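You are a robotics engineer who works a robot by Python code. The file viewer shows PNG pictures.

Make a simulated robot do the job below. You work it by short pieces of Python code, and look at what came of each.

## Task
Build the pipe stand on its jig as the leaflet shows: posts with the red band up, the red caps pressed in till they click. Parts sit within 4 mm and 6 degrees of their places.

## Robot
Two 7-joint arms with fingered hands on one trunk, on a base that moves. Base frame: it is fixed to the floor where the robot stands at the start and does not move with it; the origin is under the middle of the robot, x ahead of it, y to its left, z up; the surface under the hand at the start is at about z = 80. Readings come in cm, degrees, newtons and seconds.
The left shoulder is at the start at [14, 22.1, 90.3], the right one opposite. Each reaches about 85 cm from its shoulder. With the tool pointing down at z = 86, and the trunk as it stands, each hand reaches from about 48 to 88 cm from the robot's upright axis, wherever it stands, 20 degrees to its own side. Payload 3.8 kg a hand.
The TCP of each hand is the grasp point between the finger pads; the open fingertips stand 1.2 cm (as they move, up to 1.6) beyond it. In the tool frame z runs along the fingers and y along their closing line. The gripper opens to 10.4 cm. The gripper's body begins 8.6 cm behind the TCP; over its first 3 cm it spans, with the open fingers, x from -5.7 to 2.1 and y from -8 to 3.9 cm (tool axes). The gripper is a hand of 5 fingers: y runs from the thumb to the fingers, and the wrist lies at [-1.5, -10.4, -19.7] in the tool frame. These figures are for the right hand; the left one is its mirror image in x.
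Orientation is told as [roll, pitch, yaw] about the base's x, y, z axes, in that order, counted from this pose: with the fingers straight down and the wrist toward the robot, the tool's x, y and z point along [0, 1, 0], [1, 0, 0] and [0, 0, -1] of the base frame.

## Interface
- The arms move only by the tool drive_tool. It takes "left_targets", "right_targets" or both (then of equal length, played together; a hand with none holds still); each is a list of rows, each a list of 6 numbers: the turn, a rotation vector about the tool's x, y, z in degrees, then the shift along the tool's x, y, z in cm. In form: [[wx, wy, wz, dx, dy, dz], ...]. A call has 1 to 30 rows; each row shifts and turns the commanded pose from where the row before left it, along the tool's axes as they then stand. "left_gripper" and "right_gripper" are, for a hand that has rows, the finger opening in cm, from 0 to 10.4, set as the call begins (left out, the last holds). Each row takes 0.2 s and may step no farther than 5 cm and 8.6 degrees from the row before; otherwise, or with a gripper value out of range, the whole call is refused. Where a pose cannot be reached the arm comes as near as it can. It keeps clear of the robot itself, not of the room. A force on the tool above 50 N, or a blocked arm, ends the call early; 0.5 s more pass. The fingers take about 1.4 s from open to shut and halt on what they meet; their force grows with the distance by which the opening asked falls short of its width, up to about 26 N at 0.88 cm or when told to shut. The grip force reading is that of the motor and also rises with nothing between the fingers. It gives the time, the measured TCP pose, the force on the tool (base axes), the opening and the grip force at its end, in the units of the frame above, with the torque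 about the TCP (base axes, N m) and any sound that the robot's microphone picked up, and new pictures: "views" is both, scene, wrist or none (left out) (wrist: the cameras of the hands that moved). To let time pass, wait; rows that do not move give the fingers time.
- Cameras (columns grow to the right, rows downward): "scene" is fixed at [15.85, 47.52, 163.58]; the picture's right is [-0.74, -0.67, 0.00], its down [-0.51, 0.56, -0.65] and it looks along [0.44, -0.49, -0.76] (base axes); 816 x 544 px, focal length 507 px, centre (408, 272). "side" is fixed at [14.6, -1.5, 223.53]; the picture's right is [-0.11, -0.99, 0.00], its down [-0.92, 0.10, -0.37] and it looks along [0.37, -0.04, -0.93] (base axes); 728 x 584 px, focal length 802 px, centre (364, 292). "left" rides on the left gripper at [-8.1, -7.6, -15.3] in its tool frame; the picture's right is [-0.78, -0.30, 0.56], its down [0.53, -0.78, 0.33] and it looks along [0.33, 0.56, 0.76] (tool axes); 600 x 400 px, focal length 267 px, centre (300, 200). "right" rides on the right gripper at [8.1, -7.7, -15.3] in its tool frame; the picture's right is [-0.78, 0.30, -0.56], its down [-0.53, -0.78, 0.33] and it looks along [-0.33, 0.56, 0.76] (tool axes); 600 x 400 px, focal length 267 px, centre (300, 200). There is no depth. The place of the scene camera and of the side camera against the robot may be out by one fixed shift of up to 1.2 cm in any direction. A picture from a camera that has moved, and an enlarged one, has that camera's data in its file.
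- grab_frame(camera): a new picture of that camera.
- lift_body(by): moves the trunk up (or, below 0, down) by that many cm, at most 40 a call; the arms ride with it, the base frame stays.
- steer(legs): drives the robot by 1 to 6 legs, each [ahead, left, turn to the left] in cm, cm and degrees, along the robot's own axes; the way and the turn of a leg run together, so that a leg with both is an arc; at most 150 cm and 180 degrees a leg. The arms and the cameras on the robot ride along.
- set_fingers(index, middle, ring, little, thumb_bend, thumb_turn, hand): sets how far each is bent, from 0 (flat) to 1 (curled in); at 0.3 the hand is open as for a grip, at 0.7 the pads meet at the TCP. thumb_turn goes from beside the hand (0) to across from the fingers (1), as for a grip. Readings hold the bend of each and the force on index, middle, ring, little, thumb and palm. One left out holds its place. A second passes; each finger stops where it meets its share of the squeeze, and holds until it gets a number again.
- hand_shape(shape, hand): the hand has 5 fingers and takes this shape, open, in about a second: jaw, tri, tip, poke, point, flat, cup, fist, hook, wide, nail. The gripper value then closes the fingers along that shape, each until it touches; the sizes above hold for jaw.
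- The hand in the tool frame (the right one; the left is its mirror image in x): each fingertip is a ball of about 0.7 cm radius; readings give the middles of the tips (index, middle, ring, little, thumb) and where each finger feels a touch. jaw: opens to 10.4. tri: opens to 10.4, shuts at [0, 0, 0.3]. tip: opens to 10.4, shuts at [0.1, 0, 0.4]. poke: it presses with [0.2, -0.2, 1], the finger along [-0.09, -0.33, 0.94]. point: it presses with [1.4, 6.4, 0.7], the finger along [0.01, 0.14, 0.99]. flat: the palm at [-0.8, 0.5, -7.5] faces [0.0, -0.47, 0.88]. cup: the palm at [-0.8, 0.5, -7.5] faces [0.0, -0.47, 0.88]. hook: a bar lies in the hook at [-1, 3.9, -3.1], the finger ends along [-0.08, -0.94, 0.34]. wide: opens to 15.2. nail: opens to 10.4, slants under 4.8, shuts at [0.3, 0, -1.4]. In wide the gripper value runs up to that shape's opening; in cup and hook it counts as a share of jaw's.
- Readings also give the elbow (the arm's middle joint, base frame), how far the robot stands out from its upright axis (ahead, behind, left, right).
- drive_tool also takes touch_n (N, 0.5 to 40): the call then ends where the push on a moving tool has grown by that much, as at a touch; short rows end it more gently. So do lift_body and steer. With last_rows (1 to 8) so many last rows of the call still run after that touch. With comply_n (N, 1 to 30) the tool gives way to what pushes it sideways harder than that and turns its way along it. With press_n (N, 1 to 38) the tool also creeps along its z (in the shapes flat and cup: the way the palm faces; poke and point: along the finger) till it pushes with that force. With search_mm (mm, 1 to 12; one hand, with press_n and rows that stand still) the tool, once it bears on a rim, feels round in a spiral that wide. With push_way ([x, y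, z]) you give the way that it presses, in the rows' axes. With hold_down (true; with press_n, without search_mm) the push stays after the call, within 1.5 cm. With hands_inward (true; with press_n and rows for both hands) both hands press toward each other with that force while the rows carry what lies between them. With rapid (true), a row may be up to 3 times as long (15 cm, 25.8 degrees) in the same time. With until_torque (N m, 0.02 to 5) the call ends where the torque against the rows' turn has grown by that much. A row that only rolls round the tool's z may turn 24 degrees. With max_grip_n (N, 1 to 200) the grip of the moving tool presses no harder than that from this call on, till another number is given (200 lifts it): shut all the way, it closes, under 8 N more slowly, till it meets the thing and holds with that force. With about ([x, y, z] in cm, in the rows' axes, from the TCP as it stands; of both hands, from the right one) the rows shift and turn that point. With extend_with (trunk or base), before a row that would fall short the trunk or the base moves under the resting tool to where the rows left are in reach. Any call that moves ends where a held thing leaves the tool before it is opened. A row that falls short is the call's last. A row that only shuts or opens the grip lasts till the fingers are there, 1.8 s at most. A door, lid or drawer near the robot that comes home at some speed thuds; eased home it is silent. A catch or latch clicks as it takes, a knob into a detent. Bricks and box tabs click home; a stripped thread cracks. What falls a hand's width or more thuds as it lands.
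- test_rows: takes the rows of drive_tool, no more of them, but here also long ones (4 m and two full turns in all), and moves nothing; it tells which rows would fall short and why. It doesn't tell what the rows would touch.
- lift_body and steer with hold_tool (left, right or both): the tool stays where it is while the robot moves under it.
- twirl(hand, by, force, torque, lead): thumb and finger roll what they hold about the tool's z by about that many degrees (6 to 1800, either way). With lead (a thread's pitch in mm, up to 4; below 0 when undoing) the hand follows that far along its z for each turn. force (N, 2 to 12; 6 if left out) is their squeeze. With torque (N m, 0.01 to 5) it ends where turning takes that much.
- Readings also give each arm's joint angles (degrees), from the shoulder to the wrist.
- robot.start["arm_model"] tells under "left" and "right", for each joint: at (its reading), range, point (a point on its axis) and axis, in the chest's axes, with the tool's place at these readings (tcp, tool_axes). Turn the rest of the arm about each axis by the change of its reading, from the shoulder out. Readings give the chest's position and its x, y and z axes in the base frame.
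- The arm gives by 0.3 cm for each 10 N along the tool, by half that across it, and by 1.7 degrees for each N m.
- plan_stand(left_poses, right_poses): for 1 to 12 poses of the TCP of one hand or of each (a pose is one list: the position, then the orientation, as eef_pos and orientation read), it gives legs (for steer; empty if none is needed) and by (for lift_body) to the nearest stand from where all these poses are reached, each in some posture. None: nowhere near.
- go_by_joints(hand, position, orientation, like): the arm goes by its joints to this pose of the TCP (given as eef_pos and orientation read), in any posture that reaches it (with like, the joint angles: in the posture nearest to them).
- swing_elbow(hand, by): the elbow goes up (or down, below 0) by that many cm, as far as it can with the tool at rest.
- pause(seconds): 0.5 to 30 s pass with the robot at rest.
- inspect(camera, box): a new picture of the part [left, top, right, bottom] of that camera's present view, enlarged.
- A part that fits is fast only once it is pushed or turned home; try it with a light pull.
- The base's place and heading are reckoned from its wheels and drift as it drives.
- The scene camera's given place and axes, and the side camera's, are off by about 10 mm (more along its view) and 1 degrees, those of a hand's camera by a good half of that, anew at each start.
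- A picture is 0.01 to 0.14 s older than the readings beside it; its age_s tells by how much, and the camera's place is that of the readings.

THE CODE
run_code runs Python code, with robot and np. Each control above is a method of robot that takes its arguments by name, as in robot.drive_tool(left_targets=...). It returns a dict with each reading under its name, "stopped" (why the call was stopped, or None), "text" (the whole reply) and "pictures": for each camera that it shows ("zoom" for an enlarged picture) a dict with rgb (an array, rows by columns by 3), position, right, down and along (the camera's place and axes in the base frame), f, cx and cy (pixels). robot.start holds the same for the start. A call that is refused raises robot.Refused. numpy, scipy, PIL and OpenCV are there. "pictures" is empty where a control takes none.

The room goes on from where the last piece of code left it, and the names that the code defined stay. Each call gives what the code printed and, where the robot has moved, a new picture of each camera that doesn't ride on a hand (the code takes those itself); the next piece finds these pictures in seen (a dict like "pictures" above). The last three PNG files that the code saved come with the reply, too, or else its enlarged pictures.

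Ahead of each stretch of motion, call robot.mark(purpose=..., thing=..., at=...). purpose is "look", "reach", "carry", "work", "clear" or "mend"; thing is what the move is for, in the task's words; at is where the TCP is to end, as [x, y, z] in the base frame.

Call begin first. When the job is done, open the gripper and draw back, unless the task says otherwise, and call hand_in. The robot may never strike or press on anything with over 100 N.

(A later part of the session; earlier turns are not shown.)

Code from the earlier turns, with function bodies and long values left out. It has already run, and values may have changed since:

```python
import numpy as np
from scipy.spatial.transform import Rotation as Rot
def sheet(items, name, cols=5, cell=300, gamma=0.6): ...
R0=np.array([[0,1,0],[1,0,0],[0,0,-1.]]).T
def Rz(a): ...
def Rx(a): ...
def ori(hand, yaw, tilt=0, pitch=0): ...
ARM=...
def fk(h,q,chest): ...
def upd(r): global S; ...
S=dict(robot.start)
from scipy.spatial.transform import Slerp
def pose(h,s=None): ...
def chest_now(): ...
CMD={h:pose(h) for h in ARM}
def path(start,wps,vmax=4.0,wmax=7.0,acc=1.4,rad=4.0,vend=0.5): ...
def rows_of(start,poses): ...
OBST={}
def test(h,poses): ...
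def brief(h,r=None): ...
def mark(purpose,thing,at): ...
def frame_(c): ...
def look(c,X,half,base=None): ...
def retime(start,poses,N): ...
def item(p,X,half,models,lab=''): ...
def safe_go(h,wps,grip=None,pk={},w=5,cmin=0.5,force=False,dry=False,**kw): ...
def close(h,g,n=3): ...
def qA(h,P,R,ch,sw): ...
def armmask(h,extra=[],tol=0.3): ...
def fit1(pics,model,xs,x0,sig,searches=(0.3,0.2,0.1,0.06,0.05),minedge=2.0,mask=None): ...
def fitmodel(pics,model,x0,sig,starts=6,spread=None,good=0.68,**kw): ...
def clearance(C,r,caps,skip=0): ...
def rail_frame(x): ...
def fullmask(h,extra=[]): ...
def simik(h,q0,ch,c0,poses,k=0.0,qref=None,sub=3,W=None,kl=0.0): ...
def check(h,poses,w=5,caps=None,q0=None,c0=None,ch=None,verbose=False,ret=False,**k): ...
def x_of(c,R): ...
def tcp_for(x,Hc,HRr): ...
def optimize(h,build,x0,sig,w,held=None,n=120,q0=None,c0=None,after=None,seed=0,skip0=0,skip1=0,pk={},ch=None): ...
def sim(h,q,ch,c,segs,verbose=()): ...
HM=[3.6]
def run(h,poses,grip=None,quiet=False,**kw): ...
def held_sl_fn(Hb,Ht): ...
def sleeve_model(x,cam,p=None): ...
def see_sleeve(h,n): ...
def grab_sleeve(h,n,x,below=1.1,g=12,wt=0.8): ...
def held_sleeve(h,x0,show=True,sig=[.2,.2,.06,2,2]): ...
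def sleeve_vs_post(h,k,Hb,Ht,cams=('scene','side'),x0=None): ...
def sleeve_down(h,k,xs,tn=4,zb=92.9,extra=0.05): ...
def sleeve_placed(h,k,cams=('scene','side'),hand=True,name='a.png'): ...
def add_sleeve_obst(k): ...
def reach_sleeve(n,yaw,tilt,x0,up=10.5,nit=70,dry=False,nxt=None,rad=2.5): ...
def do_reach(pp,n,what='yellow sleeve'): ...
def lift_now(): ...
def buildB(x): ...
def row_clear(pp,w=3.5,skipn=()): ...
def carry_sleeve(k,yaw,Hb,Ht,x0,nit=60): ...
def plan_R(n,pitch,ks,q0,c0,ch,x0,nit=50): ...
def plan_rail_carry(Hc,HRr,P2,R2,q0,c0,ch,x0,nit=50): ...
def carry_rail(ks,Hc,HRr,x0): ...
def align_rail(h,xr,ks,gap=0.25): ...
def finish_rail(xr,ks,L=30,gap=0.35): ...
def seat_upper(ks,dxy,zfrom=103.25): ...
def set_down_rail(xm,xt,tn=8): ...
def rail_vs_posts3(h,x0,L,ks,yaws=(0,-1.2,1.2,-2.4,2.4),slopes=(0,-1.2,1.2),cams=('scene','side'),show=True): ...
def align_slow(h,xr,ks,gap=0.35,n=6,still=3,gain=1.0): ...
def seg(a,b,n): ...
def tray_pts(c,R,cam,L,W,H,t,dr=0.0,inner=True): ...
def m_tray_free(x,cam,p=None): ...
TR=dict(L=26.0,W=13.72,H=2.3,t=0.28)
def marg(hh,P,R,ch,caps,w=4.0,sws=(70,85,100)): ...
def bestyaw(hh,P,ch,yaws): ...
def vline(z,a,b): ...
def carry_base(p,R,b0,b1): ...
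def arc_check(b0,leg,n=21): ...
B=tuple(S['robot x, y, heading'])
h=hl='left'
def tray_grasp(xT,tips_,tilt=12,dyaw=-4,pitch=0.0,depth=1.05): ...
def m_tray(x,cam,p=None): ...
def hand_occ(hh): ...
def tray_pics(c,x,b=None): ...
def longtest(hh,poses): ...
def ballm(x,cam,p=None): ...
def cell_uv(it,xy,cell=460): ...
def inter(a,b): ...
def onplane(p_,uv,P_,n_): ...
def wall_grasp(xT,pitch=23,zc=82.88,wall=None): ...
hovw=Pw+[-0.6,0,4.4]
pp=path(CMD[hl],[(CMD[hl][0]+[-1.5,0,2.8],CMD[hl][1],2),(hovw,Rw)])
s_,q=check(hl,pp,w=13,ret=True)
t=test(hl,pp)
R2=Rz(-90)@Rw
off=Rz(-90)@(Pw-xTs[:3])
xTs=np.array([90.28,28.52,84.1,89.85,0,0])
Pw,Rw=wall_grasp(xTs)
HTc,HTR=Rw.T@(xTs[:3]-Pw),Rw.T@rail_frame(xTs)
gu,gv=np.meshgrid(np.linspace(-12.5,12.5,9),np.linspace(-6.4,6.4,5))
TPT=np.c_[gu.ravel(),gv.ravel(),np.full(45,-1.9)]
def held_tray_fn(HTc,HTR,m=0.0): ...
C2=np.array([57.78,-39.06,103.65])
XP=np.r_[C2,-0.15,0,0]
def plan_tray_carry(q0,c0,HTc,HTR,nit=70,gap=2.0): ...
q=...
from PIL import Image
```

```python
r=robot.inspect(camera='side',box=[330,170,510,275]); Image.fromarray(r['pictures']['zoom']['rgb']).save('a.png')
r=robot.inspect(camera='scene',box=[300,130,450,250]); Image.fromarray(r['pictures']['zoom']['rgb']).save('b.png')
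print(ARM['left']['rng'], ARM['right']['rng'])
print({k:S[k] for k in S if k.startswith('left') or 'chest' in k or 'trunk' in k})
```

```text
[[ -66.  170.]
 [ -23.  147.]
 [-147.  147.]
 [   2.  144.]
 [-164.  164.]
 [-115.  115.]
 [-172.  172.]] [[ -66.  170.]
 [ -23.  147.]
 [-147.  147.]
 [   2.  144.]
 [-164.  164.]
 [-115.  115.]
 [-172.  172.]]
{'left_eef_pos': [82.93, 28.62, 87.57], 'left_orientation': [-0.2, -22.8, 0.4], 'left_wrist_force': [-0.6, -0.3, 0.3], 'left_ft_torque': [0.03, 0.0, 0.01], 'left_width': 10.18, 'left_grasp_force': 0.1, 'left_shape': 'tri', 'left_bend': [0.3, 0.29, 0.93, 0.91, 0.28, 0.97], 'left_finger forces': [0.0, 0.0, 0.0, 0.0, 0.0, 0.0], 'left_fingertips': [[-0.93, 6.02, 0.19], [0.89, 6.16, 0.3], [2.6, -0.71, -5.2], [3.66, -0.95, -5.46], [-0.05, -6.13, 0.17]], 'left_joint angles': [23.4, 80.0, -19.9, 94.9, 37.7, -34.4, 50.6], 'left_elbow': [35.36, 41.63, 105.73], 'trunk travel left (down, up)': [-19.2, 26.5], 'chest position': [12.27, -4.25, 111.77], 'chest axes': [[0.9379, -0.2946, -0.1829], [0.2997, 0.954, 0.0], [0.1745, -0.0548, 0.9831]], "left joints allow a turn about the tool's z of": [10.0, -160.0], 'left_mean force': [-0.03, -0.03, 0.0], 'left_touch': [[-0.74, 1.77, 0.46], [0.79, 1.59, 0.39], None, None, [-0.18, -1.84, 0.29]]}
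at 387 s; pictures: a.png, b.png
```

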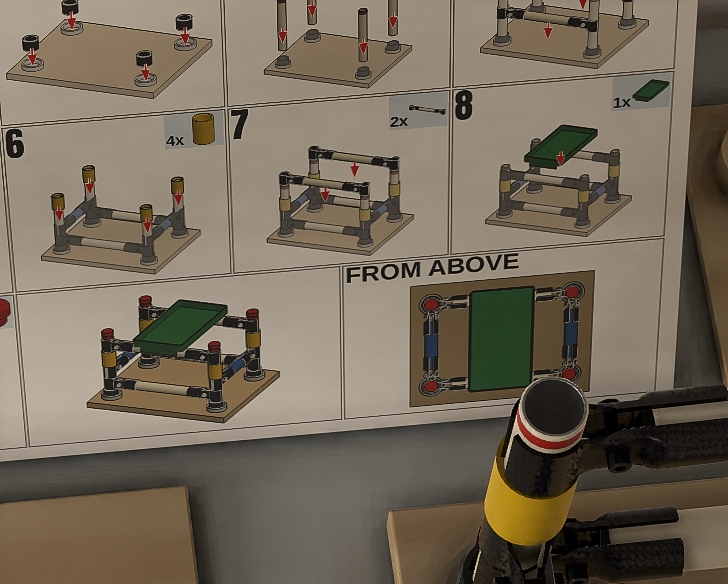

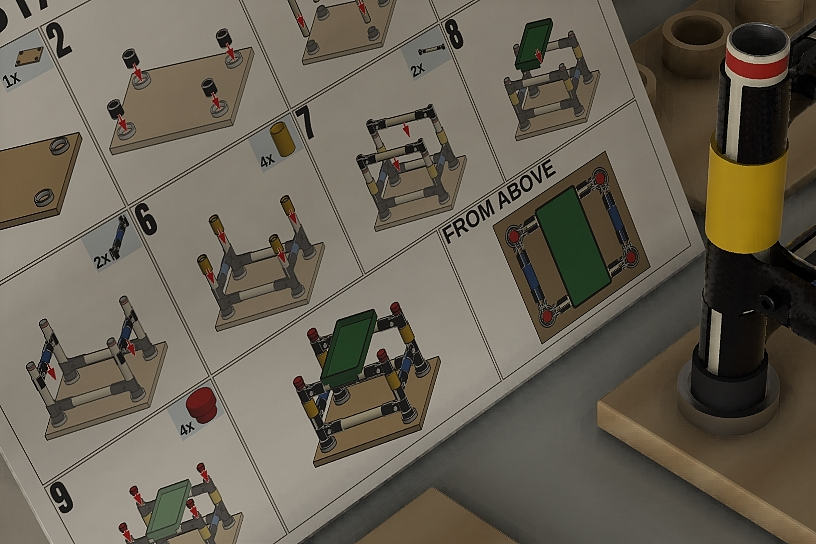

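```python
Pw,Rw=wall_grasp(xTs); print(Pw, CMD['left'][0], pose('left')[0])
HTc=Rw.T@(xTs[:3]-Pw); HTR=Rw.T@rail_frame(np.r_[xTs[:4],0,0]); print(HTc,HTR)
q0=simik('left',S['left_joint angles'],chest_now(),CMD['left'],path(CMD['left'],[(Pw,Rw)]))[-1]; print(q0)
def plan_tray_carry(q0,c0,HTc,HTR,x0=[75.5,19.7,117.3,-25,1.3,0.5,-1.3,111],nit=70,gap=2.0,seed=0):
    P,R=c0; P2,R2=tcp_for(XP+[0,0,gap,0,0,0],HTc,HTR); sl=Slerp([0,1],Rot.from_matrix(np.array([R,R2]))); f=lambda u: sl([np.clip(u/100,0,1)]).as_matrix()[0]
    def build(x): return [(P+[-1,0,4],R,2.5),(np.array(x[0:3]),f(x[3]),10),(P2+[x[4],x[5],4.5+abs(x[6])],f(x[7]),6),(P2+[0,0.5,3.5],R2,2),(P2,R2)]
    return optimize(hl,build,x0,[2,3,2,10,1.5,2,0.7,4],2.5,held=held_tray_fn(HTc,HTR),q0=q0,c0=c0,after=[(P2-[0,0,gap],R2)],skip0=3,skip1=4,n=nit,pk=dict(vmax=3.0,wmax=5,acc=0.7),seed=seed)
print(tcp_for(XP,HTc,HTR)); print(TPT.shape, HM)
import time; t=time.time()
wps,qe=plan_tray_carry(q0,(Pw,Rw),HTc,HTR,nit=40); print(time.time()-t)
pp=path((Pw,Rw),wps,vmax=3.0,wmax=5,acc=0.7)
print(check('left',pp,w=2.5,q0=q0,c0=(Pw,Rw),verbose=True))
hf=held_tray_fn(HTc,HTR); print([round(float(hf(p)),1) for p in pp])
```

```text
[83.42 28.54 83.23] [82.88 28.51 87.62] [82.91 28.29 87.57]
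[-0.    6.65  1.88] [[ 1.   -0.    0.  ]
 [-0.   -0.92  0.39]
 [-0.   -0.39 -0.92]]
[ 23.33  73.8  -21.48  90.52  31.92 -31.87  50.5 ]
(array([ 57.8 , -32.2 , 102.78]), array([[ 1.  , -0.  , -0.  ],
       [-0.  , -0.92, -0.39],
       [ 0.  ,  0.39, -0.92]]))
(45, 3) [3.6]
from 14.0 [8.7, 10.0, 27.0, 1.2] to 11.9 [8.9, 10.0, 25.0, 1.8] [99.0, 9.4, 35.0, 99.0] len 118/116 [ 76.   20.8 119.3 -17.6  -1.8   3.6  -1.5 122.3] q [ 76.  12. -44.  89.  73. -67. -13.] sw 45
10.632259130477905
0 [83.2  28.54 84.13] [ 23.  75. -21.  92.  33. -32.  51.] 84 10.0 table
1 [82.81 28.53 85.67] [ 22.  78. -20.  94.  35. -33.  52.] 86 11.6 table
2 [82.31 28.33 87.86] [ 21.  82. -19.  97.  37. -34.  53.] 88 13.8 table
3 [81.75 27.72 90.59] [ 21.  86. -18. 100.  40. -36.  55.] 90 16.5 table
4 [81.19 27.04 93.38] [ 22.  89. -17. 103.  43. -38.  55.] 92 19.3 table
5 [80.63 26.37 96.18] [ 24.  92. -15. 105.  47. -41.  54.] 92 21.6 table
6 [80.07 25.69 98.98] [ 25.  93. -13. 106.  50. -44.  53.] 92 21.4 shelf
7 [ 79.51  25.01 101.77] [ 26.  93. -10. 108.  53. -48.  50.] 89 19.5 shelf
8 [ 78.94  24.33 104.57] [ 29.  87.  -4. 108.  54. -57.  44.] 79 17.9 shelf
9 [ 78.38  23.65 107.36] [ 40.  81.  -7. 108.  53. -66.  39.] 71 16.6 shelf
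10 [ 77.82  22.97 110.16] [ 49.  77. -10. 108.  53. -73.  36.] 64 15.3 shelf
11 [ 77.15  22.   112.84] [ 58.  73. -12. 108.  52. -79.  34.] 59 13.9 shelf
12 [ 76.29  20.5  115.2 ] [ 65.  70. -15. 107.  52. -84.  32.] 54 13.2 shelf
13 [ 75.23  18.39 116.92] [ 70.  67. -16. 108.  53. -88.  30.] 51 13.2 shelf
14 [ 74.08  15.86 117.79] [ 73.  64. -17. 109.  55. -89.  29.] 50 13.7 shelf
15 [ 72.93  13.17 117.91] [ 73.  63. -17. 111.  57. -90.  29.] 49 14.4 shelf
16 [ 71.84  10.48 117.52] [ 73.  61. -17. 113.  59. -89.  28.] 49 15.2 shelf
17 [ 70.75   7.79 117.06] [ 73.  59. -18. 114.  60. -88.  27.] 49 15.9 shelf
18 [ 69.67   5.11 116.6 ] [ 73.  57. -19. 115.  62. -87.  26.] 49 16.1 table
19 [ 68.59   2.43 116.14] [ 73.  54. -20. 116.  63. -86.  25.] 49 15.6 table
20 [ 67.5   -0.25 115.68] [ 73.  52. -21. 117.  64. -85.  23.] 48 15.2 table
21 [ 66.42  -2.93 115.22] [ 74.  49. -22. 117.  66. -84.  22.] 48 14.8 table
22 [ 65.34  -5.61 114.76] [ 74.  46. -24. 117.  66. -83.  20.] 48 14.4 table
23 [ 64.25  -8.29 114.3 ] [ 75.  43. -26. 116.  67. -82.  18.] 47 14.1 table
24 [ 63.17 -10.97 113.84] [ 76.  40. -28. 115.  68. -81.  16.] 47 13.8 table
25 [ 62.09 -13.66 113.38] [ 76.  36. -30. 113.  69. -80.  13.] 47 13.5 table
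26 [ 61.   -16.34 112.92] [ 77.  33. -32. 111.  70. -79.  11.] 46 13.3 table
27 [ 59.92 -19.02 112.46] [ 77.  29. -34. 109.  71. -77.   7.] 46 13.2 table
28 [ 58.84 -21.7  112.  ] [ 78.  25. -36. 105.  72. -76.   4.] 46 13.2 table
29 [ 57.75 -24.38 111.54] [ 79.  21. -38. 102.  74. -75.  -0.] 45 13.2 table
30 [ 56.69 -27.07 111.07] [ 80.  17. -39.  98.  76. -74.  -5.] 45 13.4 table
31 [ 56.66 -29.62 109.96] [ 80.  14. -41.  93.  76. -72.  -9.] 44 13.3 table
32 [ 57.51 -31.23 108.47] [ 80.  12. -43.  89.  75. -70. -11.] 44 13.0 table
33 [ 57.79 -31.91 106.81] [ 78.  11. -43.  88.  74. -69. -12.] 44 12.3 table
34 [ 57.8  -32.1  105.53] [ 77.  11. -44.  89.  74. -68. -13.] 44 11.5 table
35 [ 57.8  -32.2  104.78] [ 76.  12. -44.  89.  73. -67. -13.] 44 11.1 table
hand (8.2, 'upF', 8, 'row35') arm (10.0, 'table', 21, 'row0') joint (25, 'j6', 'row14') end q [76, 12, -44, 89, 73, -67, -13] sw 44
[1.7, 2.1, 2.6, 3.2, 3.7, 4.1, 3.5, 2.8, 2.1, 1.8, 2.6, 4.6, 7.0, 8.6, 9.0, 9.0, 9.0, 9.0, 9.0, 9.0, 9.0, 8.7, 8.1, 7.5, 6.9, 6.5, 6.0, 5.5, 5.1, 4.7, 4.7, 5.3, 3.9, 2.3, 1.0, 0.3]
at 387 s; pictures: none, as the robot has not moved
```

```python
mark('reach','green tray',Pw)
r=safe_go('left',[(Pw+[0,0,2.6],Rw,1.0),(Pw,Rw)],grip=2.4,pk=dict(vmax=0.5,wmax=3,acc=0.5),w=2,touch_n=2.5)
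print(pose('left')[0],S['left_finger forces'],S['left_width'],S['left_fingertips'])
r=robot.grab_frame(camera='left'); Image.fromarray(list(r['pictures'].values())[0]['rgb']).save('a.png')
```

```text
9 hand (9.0, 'table', 0, 'row0') arm (9.1, 'table', 21, 'row8') joint (49, 'j4', 'row0') end q [23, 74, -21, 91, 32, -32, 50] sw 83 
   every row is in reach
t389.8 left p [83.55 28.58 83.37] rpy [ -0.2  -22.8    0.08] err [0.13 0.04 0.14] [-0.18  0.2   0.15] F [0.3, 0.9, 0.3] w 2.37 g 0.1 ff [0.0, 0.0, 0.0, 0.1, 0.0, 0.0] sw 83 elb [35.47, 41.0, 102.64] lift -19.2
   > left joints allow a turn about the tool's z of: [10.0, -150.0]
[83.55 28.58 83.37] [0.0, 0.0, 0.0, 0.1, 0.0, 0.0] 2.37 [[-0.94, 1.85, 0.41], [0.94, 1.95, 0.37], [2.38, -0.69, -5.47], [3.56, -0.89, -6.16], [0.04, -2.0, 0.23]]
at 390 s; pictures: scene, side, a.png
```

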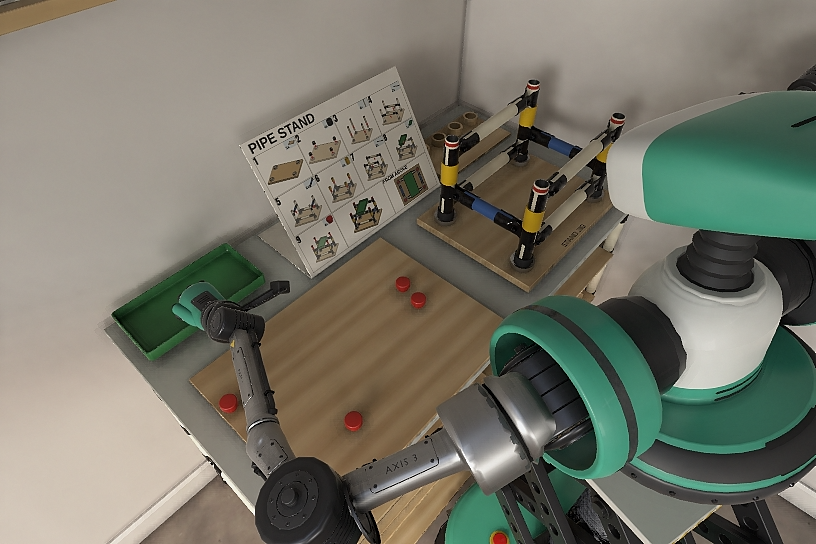

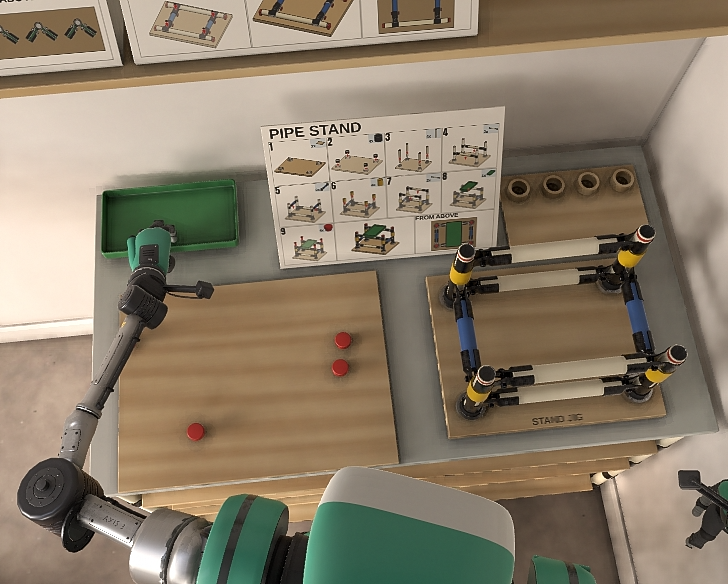

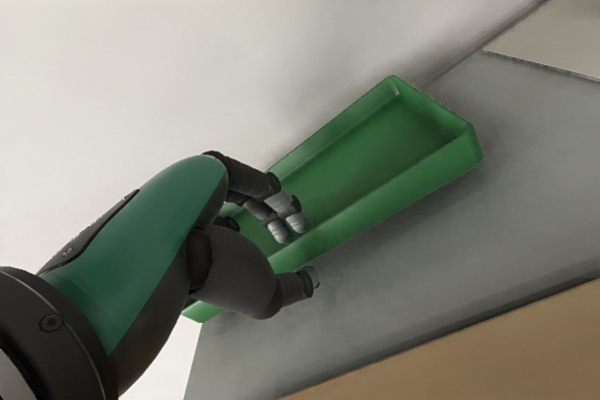

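```python
r=close('left',24)
print(S['left_fingertips'],S['left_touch'],S['left_finger forces'],S['left_ft_torque'],S.get('left_mean force'))
b=frame_('left'); Image.fromarray(b['rgb']).save('a.png')
ps=tray_pics('left',xTs,b)
x,inf=fitmodel(ps,m_tray,np.r_[xTs[:4],0,0],[.4,.4,.3,1.5,1,2],mask=fullmask('left') if callable(fullmask('left')) else None,starts=4); print(x,inf)
sheet([item(p,p['at'],10,[(m_tray,x)],'l') for p in ps],'b.png',cols=3,cell=450,gamma=0.7)
```

```text
t392.6 left p [83.46 28.58 83.26] rpy [ -0.2  -22.6    0.08] err [0.04 0.04 0.03] [-0.18  0.4   0.15] F [-0.4, 0.4, -0.3] w 0.01 g 23.4 ff [11.8, 11.1, 0.0, 0.1, 23.1, 0.0] sw 83 elb [35.39, 40.75, 102.41] lift -19.2
   > left joints allow a turn about the tool's z of: [10.0, -150.0]
[[-0.95, 0.71, 0.4], [0.87, 0.46, 0.41], [2.44, -0.52, -6.53], [3.72, -0.63, -7.01], [0.06, -0.63, 0.18]] [[-1.03, 0.18, 0.22], [0.91, 0.07, 0.18], None, None, [0.02, -0.19, 0.42]] [11.8, 11.1, 0.0, 0.1, 23.1, 0.0] [0.02, 0.04, -0.01] [0.04, 0.03, 0.07]
[90.18 28.57 84.19 90.07  0.12  0.42] {'inl': 0.85, 'n': 81, 'sd': array([0.07, 0.03, 0.04, 0.21, 0.15, 0.17])}
at 393 s; pictures: scene, side, a.png, b.png
```

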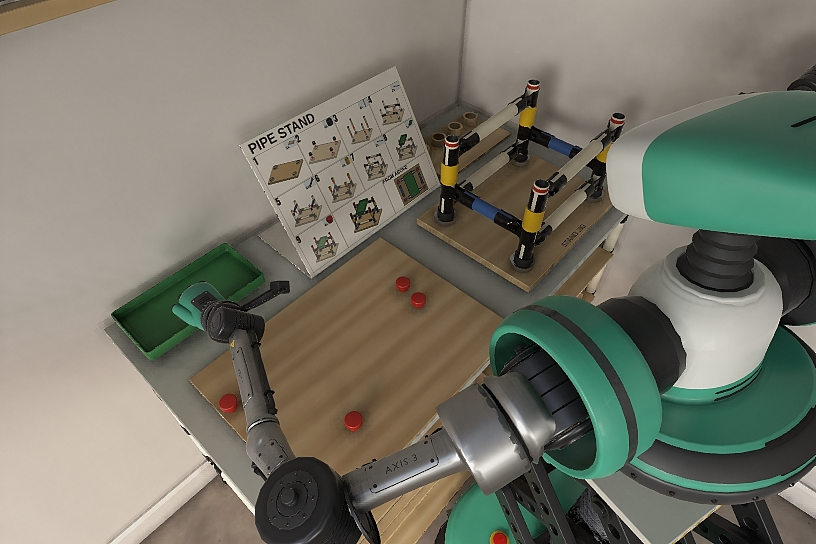

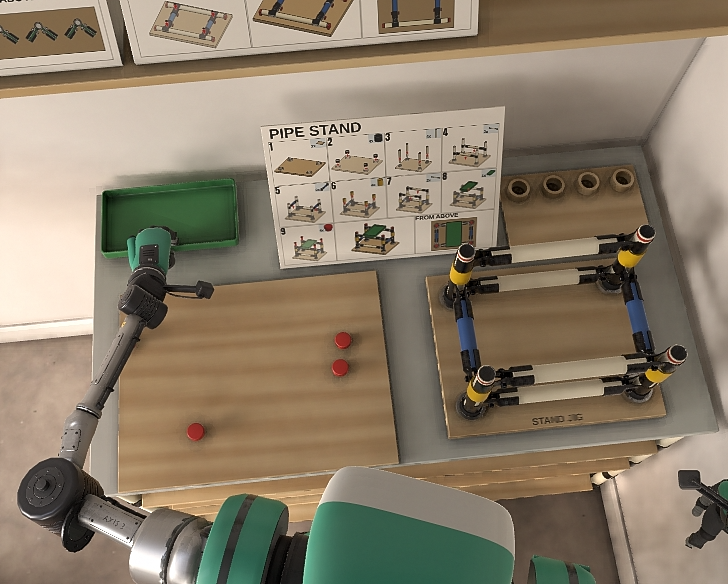

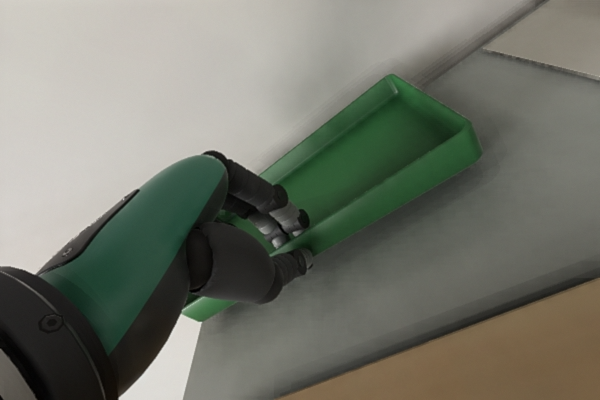

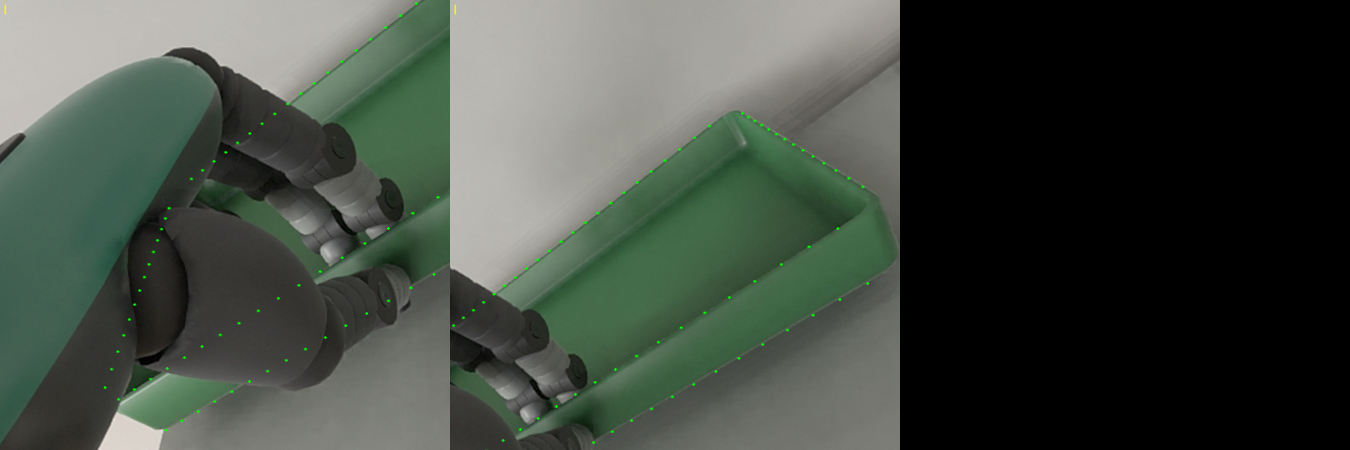

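```python
xT0=x.copy(); p0_,R0_=pose('left'); print('inhand before',R0_.T@(x[:3]-p0_))
mark('carry','green tray',tcp_for(XP,HTc,HTR)[0])
r=safe_go('left',[(CMD['left'][0]+[-0.6,0,3.2],Rw)],pk=dict(vmax=1.0,wmax=3,acc=0.4),w=2)
print(S['left_touch'],S['left_finger forces'],S['left_ft_torque'],S['left_wrist_force'])
def tray_meas(xg,cams=('left','side','scene'),sig=[.4,.4,.5,1.5,1.5,5],name='b.png',starts=6,show=True):
    ps=[]
    for c in cams:
        b=frame_(c) if c in('left','right') else None
        ps+=tray_pics(c,xg,b)
    x,inf=fitmodel(ps,m_tray,xg,sig,mask=fullmask('left'),starts=starts,searches=(0.6,0.4,0.25,0.12,0.06)); print(cams,x,inf)
    if show: sheet([item(p,p['at'],10,[(m_tray,x)],'l') for p in ps],name,cols=4,cell=400,gamma=0.7)
    return x,ps
p1_,R1_=pose('left'); xg=x_of(p1_+R1_@R0_.T@(xT0[:3]-p0_),R1_@R0_.T@rail_frame(xT0)); print(xg)
b=frame_('left'); Image.fromarray(b['rgb']).save('a.png')
x1,ps=tray_meas(xg)
```

```text
inhand before [-0.02  6.57  1.72]
4 hand (9.0, 'table', 0, 'row0') arm (9.9, 'table', 21, 'row0') joint (49, 'j4', 'row3') end q [22, 79, -20, 94, 36, -33, 51] sw 86 
   every row is in reach
t393.7 left p [82.88 28.61 86.48] rpy [ -0.2  -22.5    0.08] err [0.06 0.07 0.05] [-0.18  0.5   0.15] F [-0.6, 0.8, -1.8] w 0.01 g 24.0 ff [13.2, 12.3, 0.0, 0.0, 25.4, 0.1] sw 87 elb [35.22, 41.8, 105.13] lift -19.2
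   > left joints allow a turn about the tool's z of: [10.0, -160.0]
[[-1.01, 0.23, 0.17], [0.98, 0.16, 0.23], None, None, [0.07, -0.29, 0.45]] [13.2, 12.3, 0.0, 0.0, 25.4, 0.1] [0.0, 0.12, -0.03] [-0.6, 0.8, -1.8]
[89.6  28.59 87.4  90.07  0.12  0.52]
('left', 'side', 'scene') [89.89 28.33 87.17 89.76  0.18 -1.92] {'inl': 0.37, 'n': 316, 'sd': array([0.02, 0.01, 0.02, 0.09, 0.11, 0.1 ])}
at 394 s; pictures: scene, side, a.png, b.png
```

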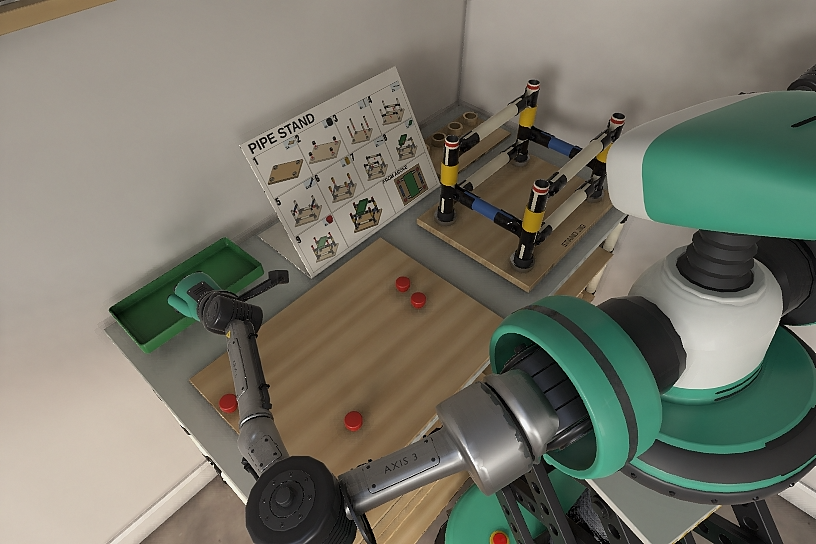

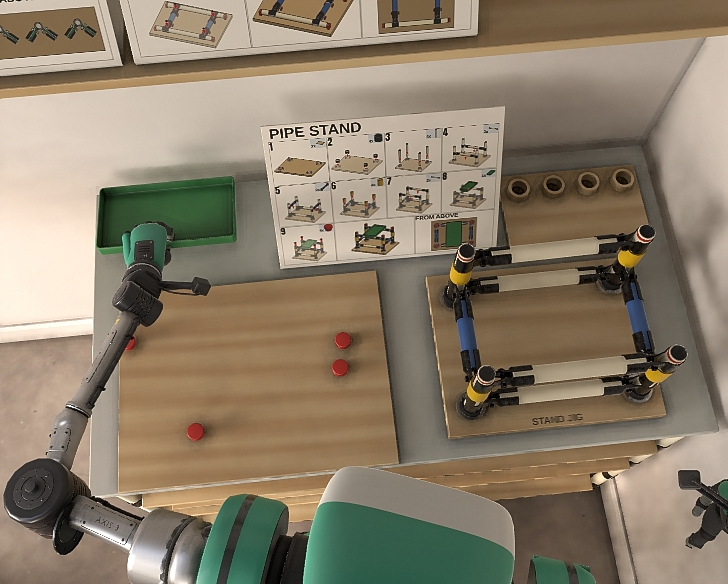

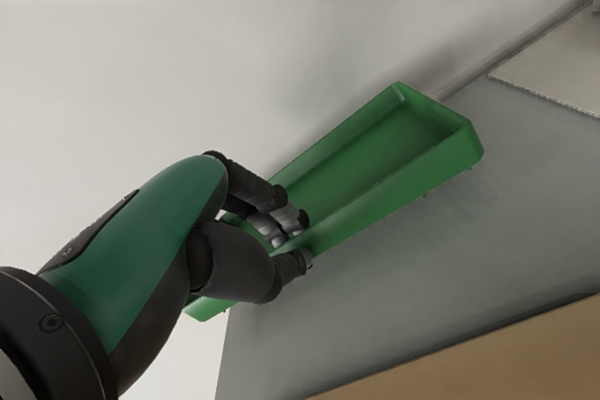

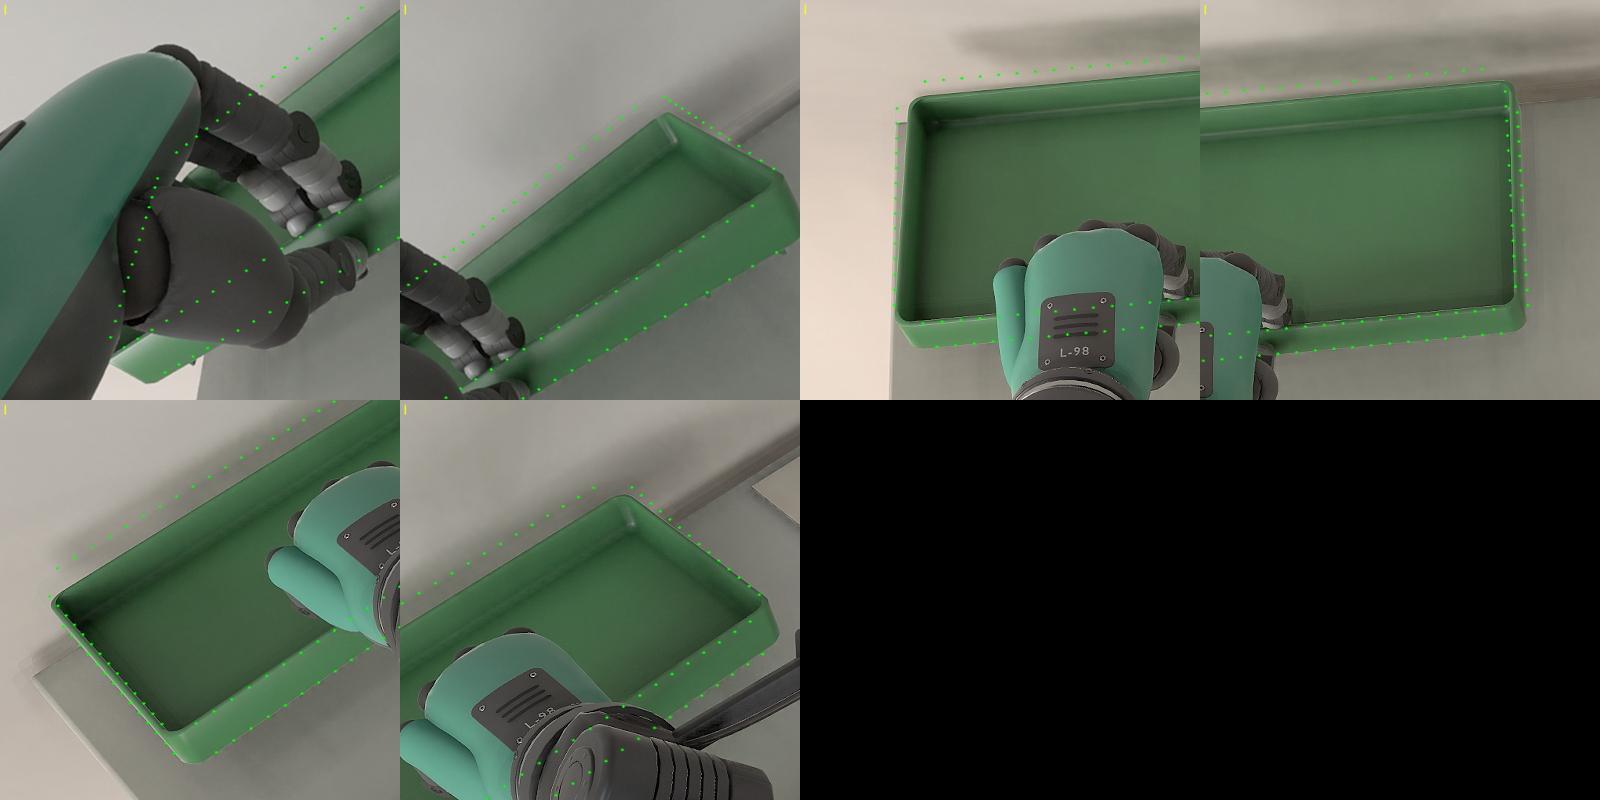

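```python
def tray_guess(xg,roll,piv):
    F=rail_frame(xg); Q=F@Rx(roll)@F.T; return x_of(piv+Q@(xg[:3]-piv),Q@F)
def tray_fit(xg,ps,piv,rolls=(0,3,6,9,12),sig=[.4,.4,.5,1.5,1.5,3]):
    best=None
    for ro in rolls:
        g=tray_guess(xg,ro,piv); x,inf=fit1(ps,m_tray,g,g,sig,mask=fullmask('left'),searches=(0.5,0.3,0.2,0.12,0.06))
        if best is None or inf['inl']>best[1]['inl']: best=(x,inf)
    return best
x1,inf=tray_fit(xg,ps,p1_); print(x1,inf)
xl,inf=tray_fit(xg,ps[:2],p1_); print('left',xl,inf)
xf,inf=tray_fit(xg,ps[2:],p1_); print('fixed',xf,inf)
sheet([item(p,p['at'],10,[(m_tray,x1)],'l') for p in ps],'b.png',cols=4,cell=400,gamma=0.7)
z1=robot.inspect(camera='left',box=[400,130,500,210])['pictures']['zoom']; z2=robot.inspect(camera='left',box=[170,270,270,337])['pictures']['zoom']
Image.fromarray(np.vstack([z1['rgb'],z2['rgb']]) if z1['rgb'].shape[1]==z2['rgb'].shape[1] else z1['rgb']).save('a.png'); print(z1['rgb'].shape,z2['rgb'].shape)
```

```text
[90.03 28.29 86.5  89.49 -0.56  4.9 ] {'inl': 0.48, 'n': 326, 'sd': array([0.01, 0.01, 0.02, 0.08, 0.1 , 0.07])}
left [89.58 28.5  86.74 89.43 -0.57  5.38] {'inl': 0.86, 'n': 92, 'sd': array([0.06, 0.03, 0.04, 0.2 , 0.13, 0.14])}
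fixed [89.98 28.31 86.58 89.37 -0.79  4.93] {'inl': 0.69, 'n': 236, 'sd': array([0.02, 0.01, 0.02, 0.09, 0.11, 0.07])}
(400, 600, 3) (400, 600, 3)
at 394 s; pictures: b.png, a.png
```

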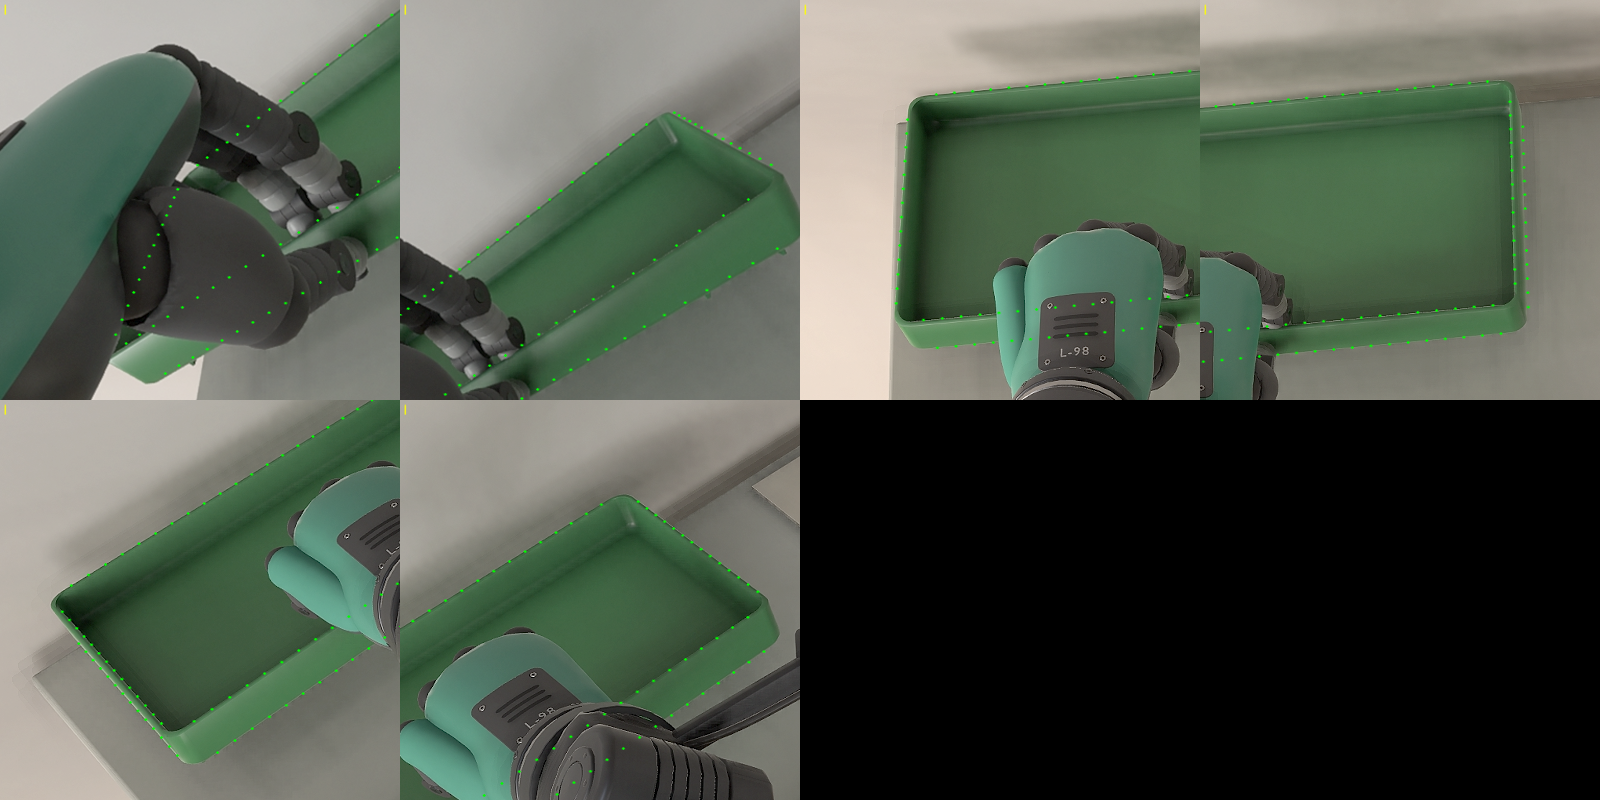

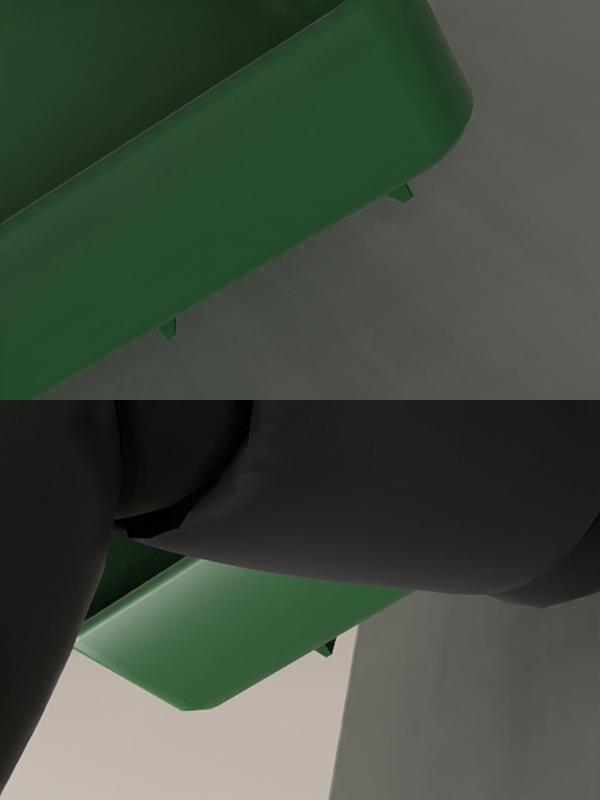

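```python
Pc,Rc=pose('left'); HTc=Rc.T@(xl[:3]-Pc); HTR=Rc.T@rail_frame(xl); print(HTc)
P2,R2=tcp_for(XP+[0,0,2.6,0,0,0],HTc,HTR); print(P2,Rot.from_matrix(R2@R0.T).as_euler('xyz',degrees=True))
P,R=CMD['left']; sl=Slerp([0,1],Rot.from_matrix(np.array([R,R2]))); fR=lambda u: sl([np.clip(u/100,0,1)]).as_matrix()[0]
hf=held_tray_fn(HTc,HTR); PK=dict(vmax=3.0,wmax=5,acc=0.6)
def bt(x): return [(np.array(x[0:3]),fR(x[3]),12),(P2+[x[4],x[5],3.2+abs(x[6])],fR(x[7]),5),(P2,R2)]
for x in ([75,24,116,0,0,3,1,100],[75,22,113,0,0,3,1,100],[73,22,113,0,0,3,1,100],[76,22,112,0,0,3,1,100],[76,18,112,0,0,3,1,100],[74,24,115,5,0,3,1,100],[76,24,114,0,0,3,1,100]):
    pp=path(CMD['left'],bt(x),**PK); print(x,len(pp),check('left',pp,w=2.5),'\n    ',min(round(float(hf(p)),1) for p in pp[2:-3]))
```

```text
[-0.11  6.29  2.33]
[ 57.84 -32.41 105.37] [  0.38 -27.89 -89.72]
[75, 24, 116, 0, 0, 3, 1, 100] 34 hand (5.6, 'PFL', 4, 'row33') arm (12.5, 'PFL', 21, 'row33') joint (0, 'j2', 'row29') end q [-61, 147, 78, 93, 128, -23, -24] sw 103 
     3.2
[75, 22, 113, 0, 0, 3, 1, 100] 32 hand (5.7, 'PFL', 4, 'row31') arm (12.5, 'PFL', 21, 'row31') joint (0, 'j2', 'row28') end q [-62, 147, 79, 93, 127, -23, -23] sw 102 
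     1.6
[73, 22, 113, 0, 0, 3, 1, 100] 32 hand (5.7, 'PFL', 4, 'row31') arm (12.5, 'PFL', 21, 'row31') joint (0, 'j2', 'row28') end q [-62, 147, 79, 93, 127, -23, -23] sw 102 
     2.0
[76, 22, 112, 0, 0, 3, 1, 100] 32 hand (5.7, 'PFL', 4, 'row31') arm (12.5, 'PFL', 21, 'row31') joint (0, 'j2', 'row27') end q [-62, 147, 79, 93, 126, -23, -23] sw 102 
     1.1
[76, 18, 112, 0, 0, 3, 1, 100] 32 hand (7.8, 'PFL', 1, 'row24') arm (10.2, 'table', 26, 'row31') joint (22, 'j4', 'row15') end q [74, 14, -44, 92, 74, -62, -13] sw 45 
     -1.1
[74, 24, 115, 5, 0, 3, 1, 100] 33 hand (5.5, 'PFL', 4, 'row32') arm (12.6, 'PFL', 21, 'row32') joint (0, 'j2', 'row28') end q [-60, 147, 77, 93, 130, -22, -25] sw 103 
     2.9
[76, 24, 114, 0, 0, 3, 1, 100] 33 hand (5.6, 'PFL', 4, 'row32') arm (12.5, 'PFL', 21, 'row32') joint (0, 'j2', 'row28') end q [-61, 147, 78, 93, 128, -23, -24] sw 102 
     2.6
at 394 s; pictures: none, as the robot has not moved
```

```python
def cand(x,show=True,q0=None,c0=None,ch=None):
    c0=c0 or CMD['left']; pp=path(c0,bt(x),**PK); s_,q=check('left',pp,w=2.5,q0=q0,c0=c0,ch=ch,ret=True); hc=min(round(float(hf(p)),1) for p in pp[2:-3])
    if show: print(x,len(pp),s_,'held',hc)
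    return pp,q,hc
for x in ([75,24,116,0,0,3,1,100],[76,18,112,0,0,3,1,100],[76,20.8,119.3,0,0,3,1,100],[76,20,117,0,0,3,1,100]):
    pp,q,hc=cand(x); print('   ',robot.test_rows(left_targets=rows_of(CMD['left'],retime(CMD['left'],pp,28)))['text'][:600])
print(lift_now(), B if 'B' in globals() else None)
```

```text
[75, 24, 116, 0, 0, 3, 1, 100] 34 hand (5.6, 'PFL', 4, 'row33') arm (12.5, 'PFL', 21, 'row33') joint (0, 'j2', 'row29') end q [-61, 147, 78, 93, 128, -23, -24] sw 103 held 3.2
    every row is in reach
left fingertips at the last pose, as now bent (base frame): [[57.3, -32.9, 105.4], [59.3, -32.9, 105.4], [60.8, -28.7, 111.1], [62.0, -28.2, 111.5], [58.3, -31.6, 105.0]]
[76, 18, 112, 0, 0, 3, 1, 100] 32 hand (7.8, 'PFL', 1, 'row24') arm (10.2, 'table', 26, 'row31') joint (22, 'j4', 'row15') end q [74, 14, -44, 92, 74, -62, -13] sw 45 held -1.1
    every row is in reach
left fingertips at the last pose, as now bent (base frame): [[57.4, -32.9, 105.4], [59.4, -32.9, 105.4], [60.8, -28.7, 111.2], [62.0, -28.3, 111.5], [58.4, -31.7, 105.0]]
[76, 20.8, 119.3, 0, 0, 3, 1, 100] 34 hand (8.5, 'upF', 8, 'row33') arm (9.9, 'table', 26, 'row33') joint (26, 'j4', 'row18') end q [73, 13, -43, 92, 73, -63, -13] sw 43 held 1.5
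    every row is in reach
left fingertips at the last pose, as now bent (base frame): [[57.3, -32.9, 105.5], [59.3, -32.9, 105.5], [60.8, -28.7, 111.2], [62.0, -28.3, 111.5], [58.3, -31.6, 105.0]]
[76, 20, 117, 0, 0, 3, 1, 100] 33 hand (8.5, 'upF', 8, 'row32') arm (10.0, 'table', 26, 'row32') joint (25, 'j4', 'row17') end q [74, 14, -44, 92, 74, -62, -13] sw 44 held 0.8
    every row is in reach
left fingertips at the last pose, as now bent (base frame): [[57.4, -32.9, 105.5], [59.4, -32.9, 105.5], [60.8, -28.7, 111.2], [62.0, -28.3, 111.5], [58.4, -31.7, 105.0]]
17.2 (9.86, -3.76, -17.2)
at 394 s; pictures: scene, side
```

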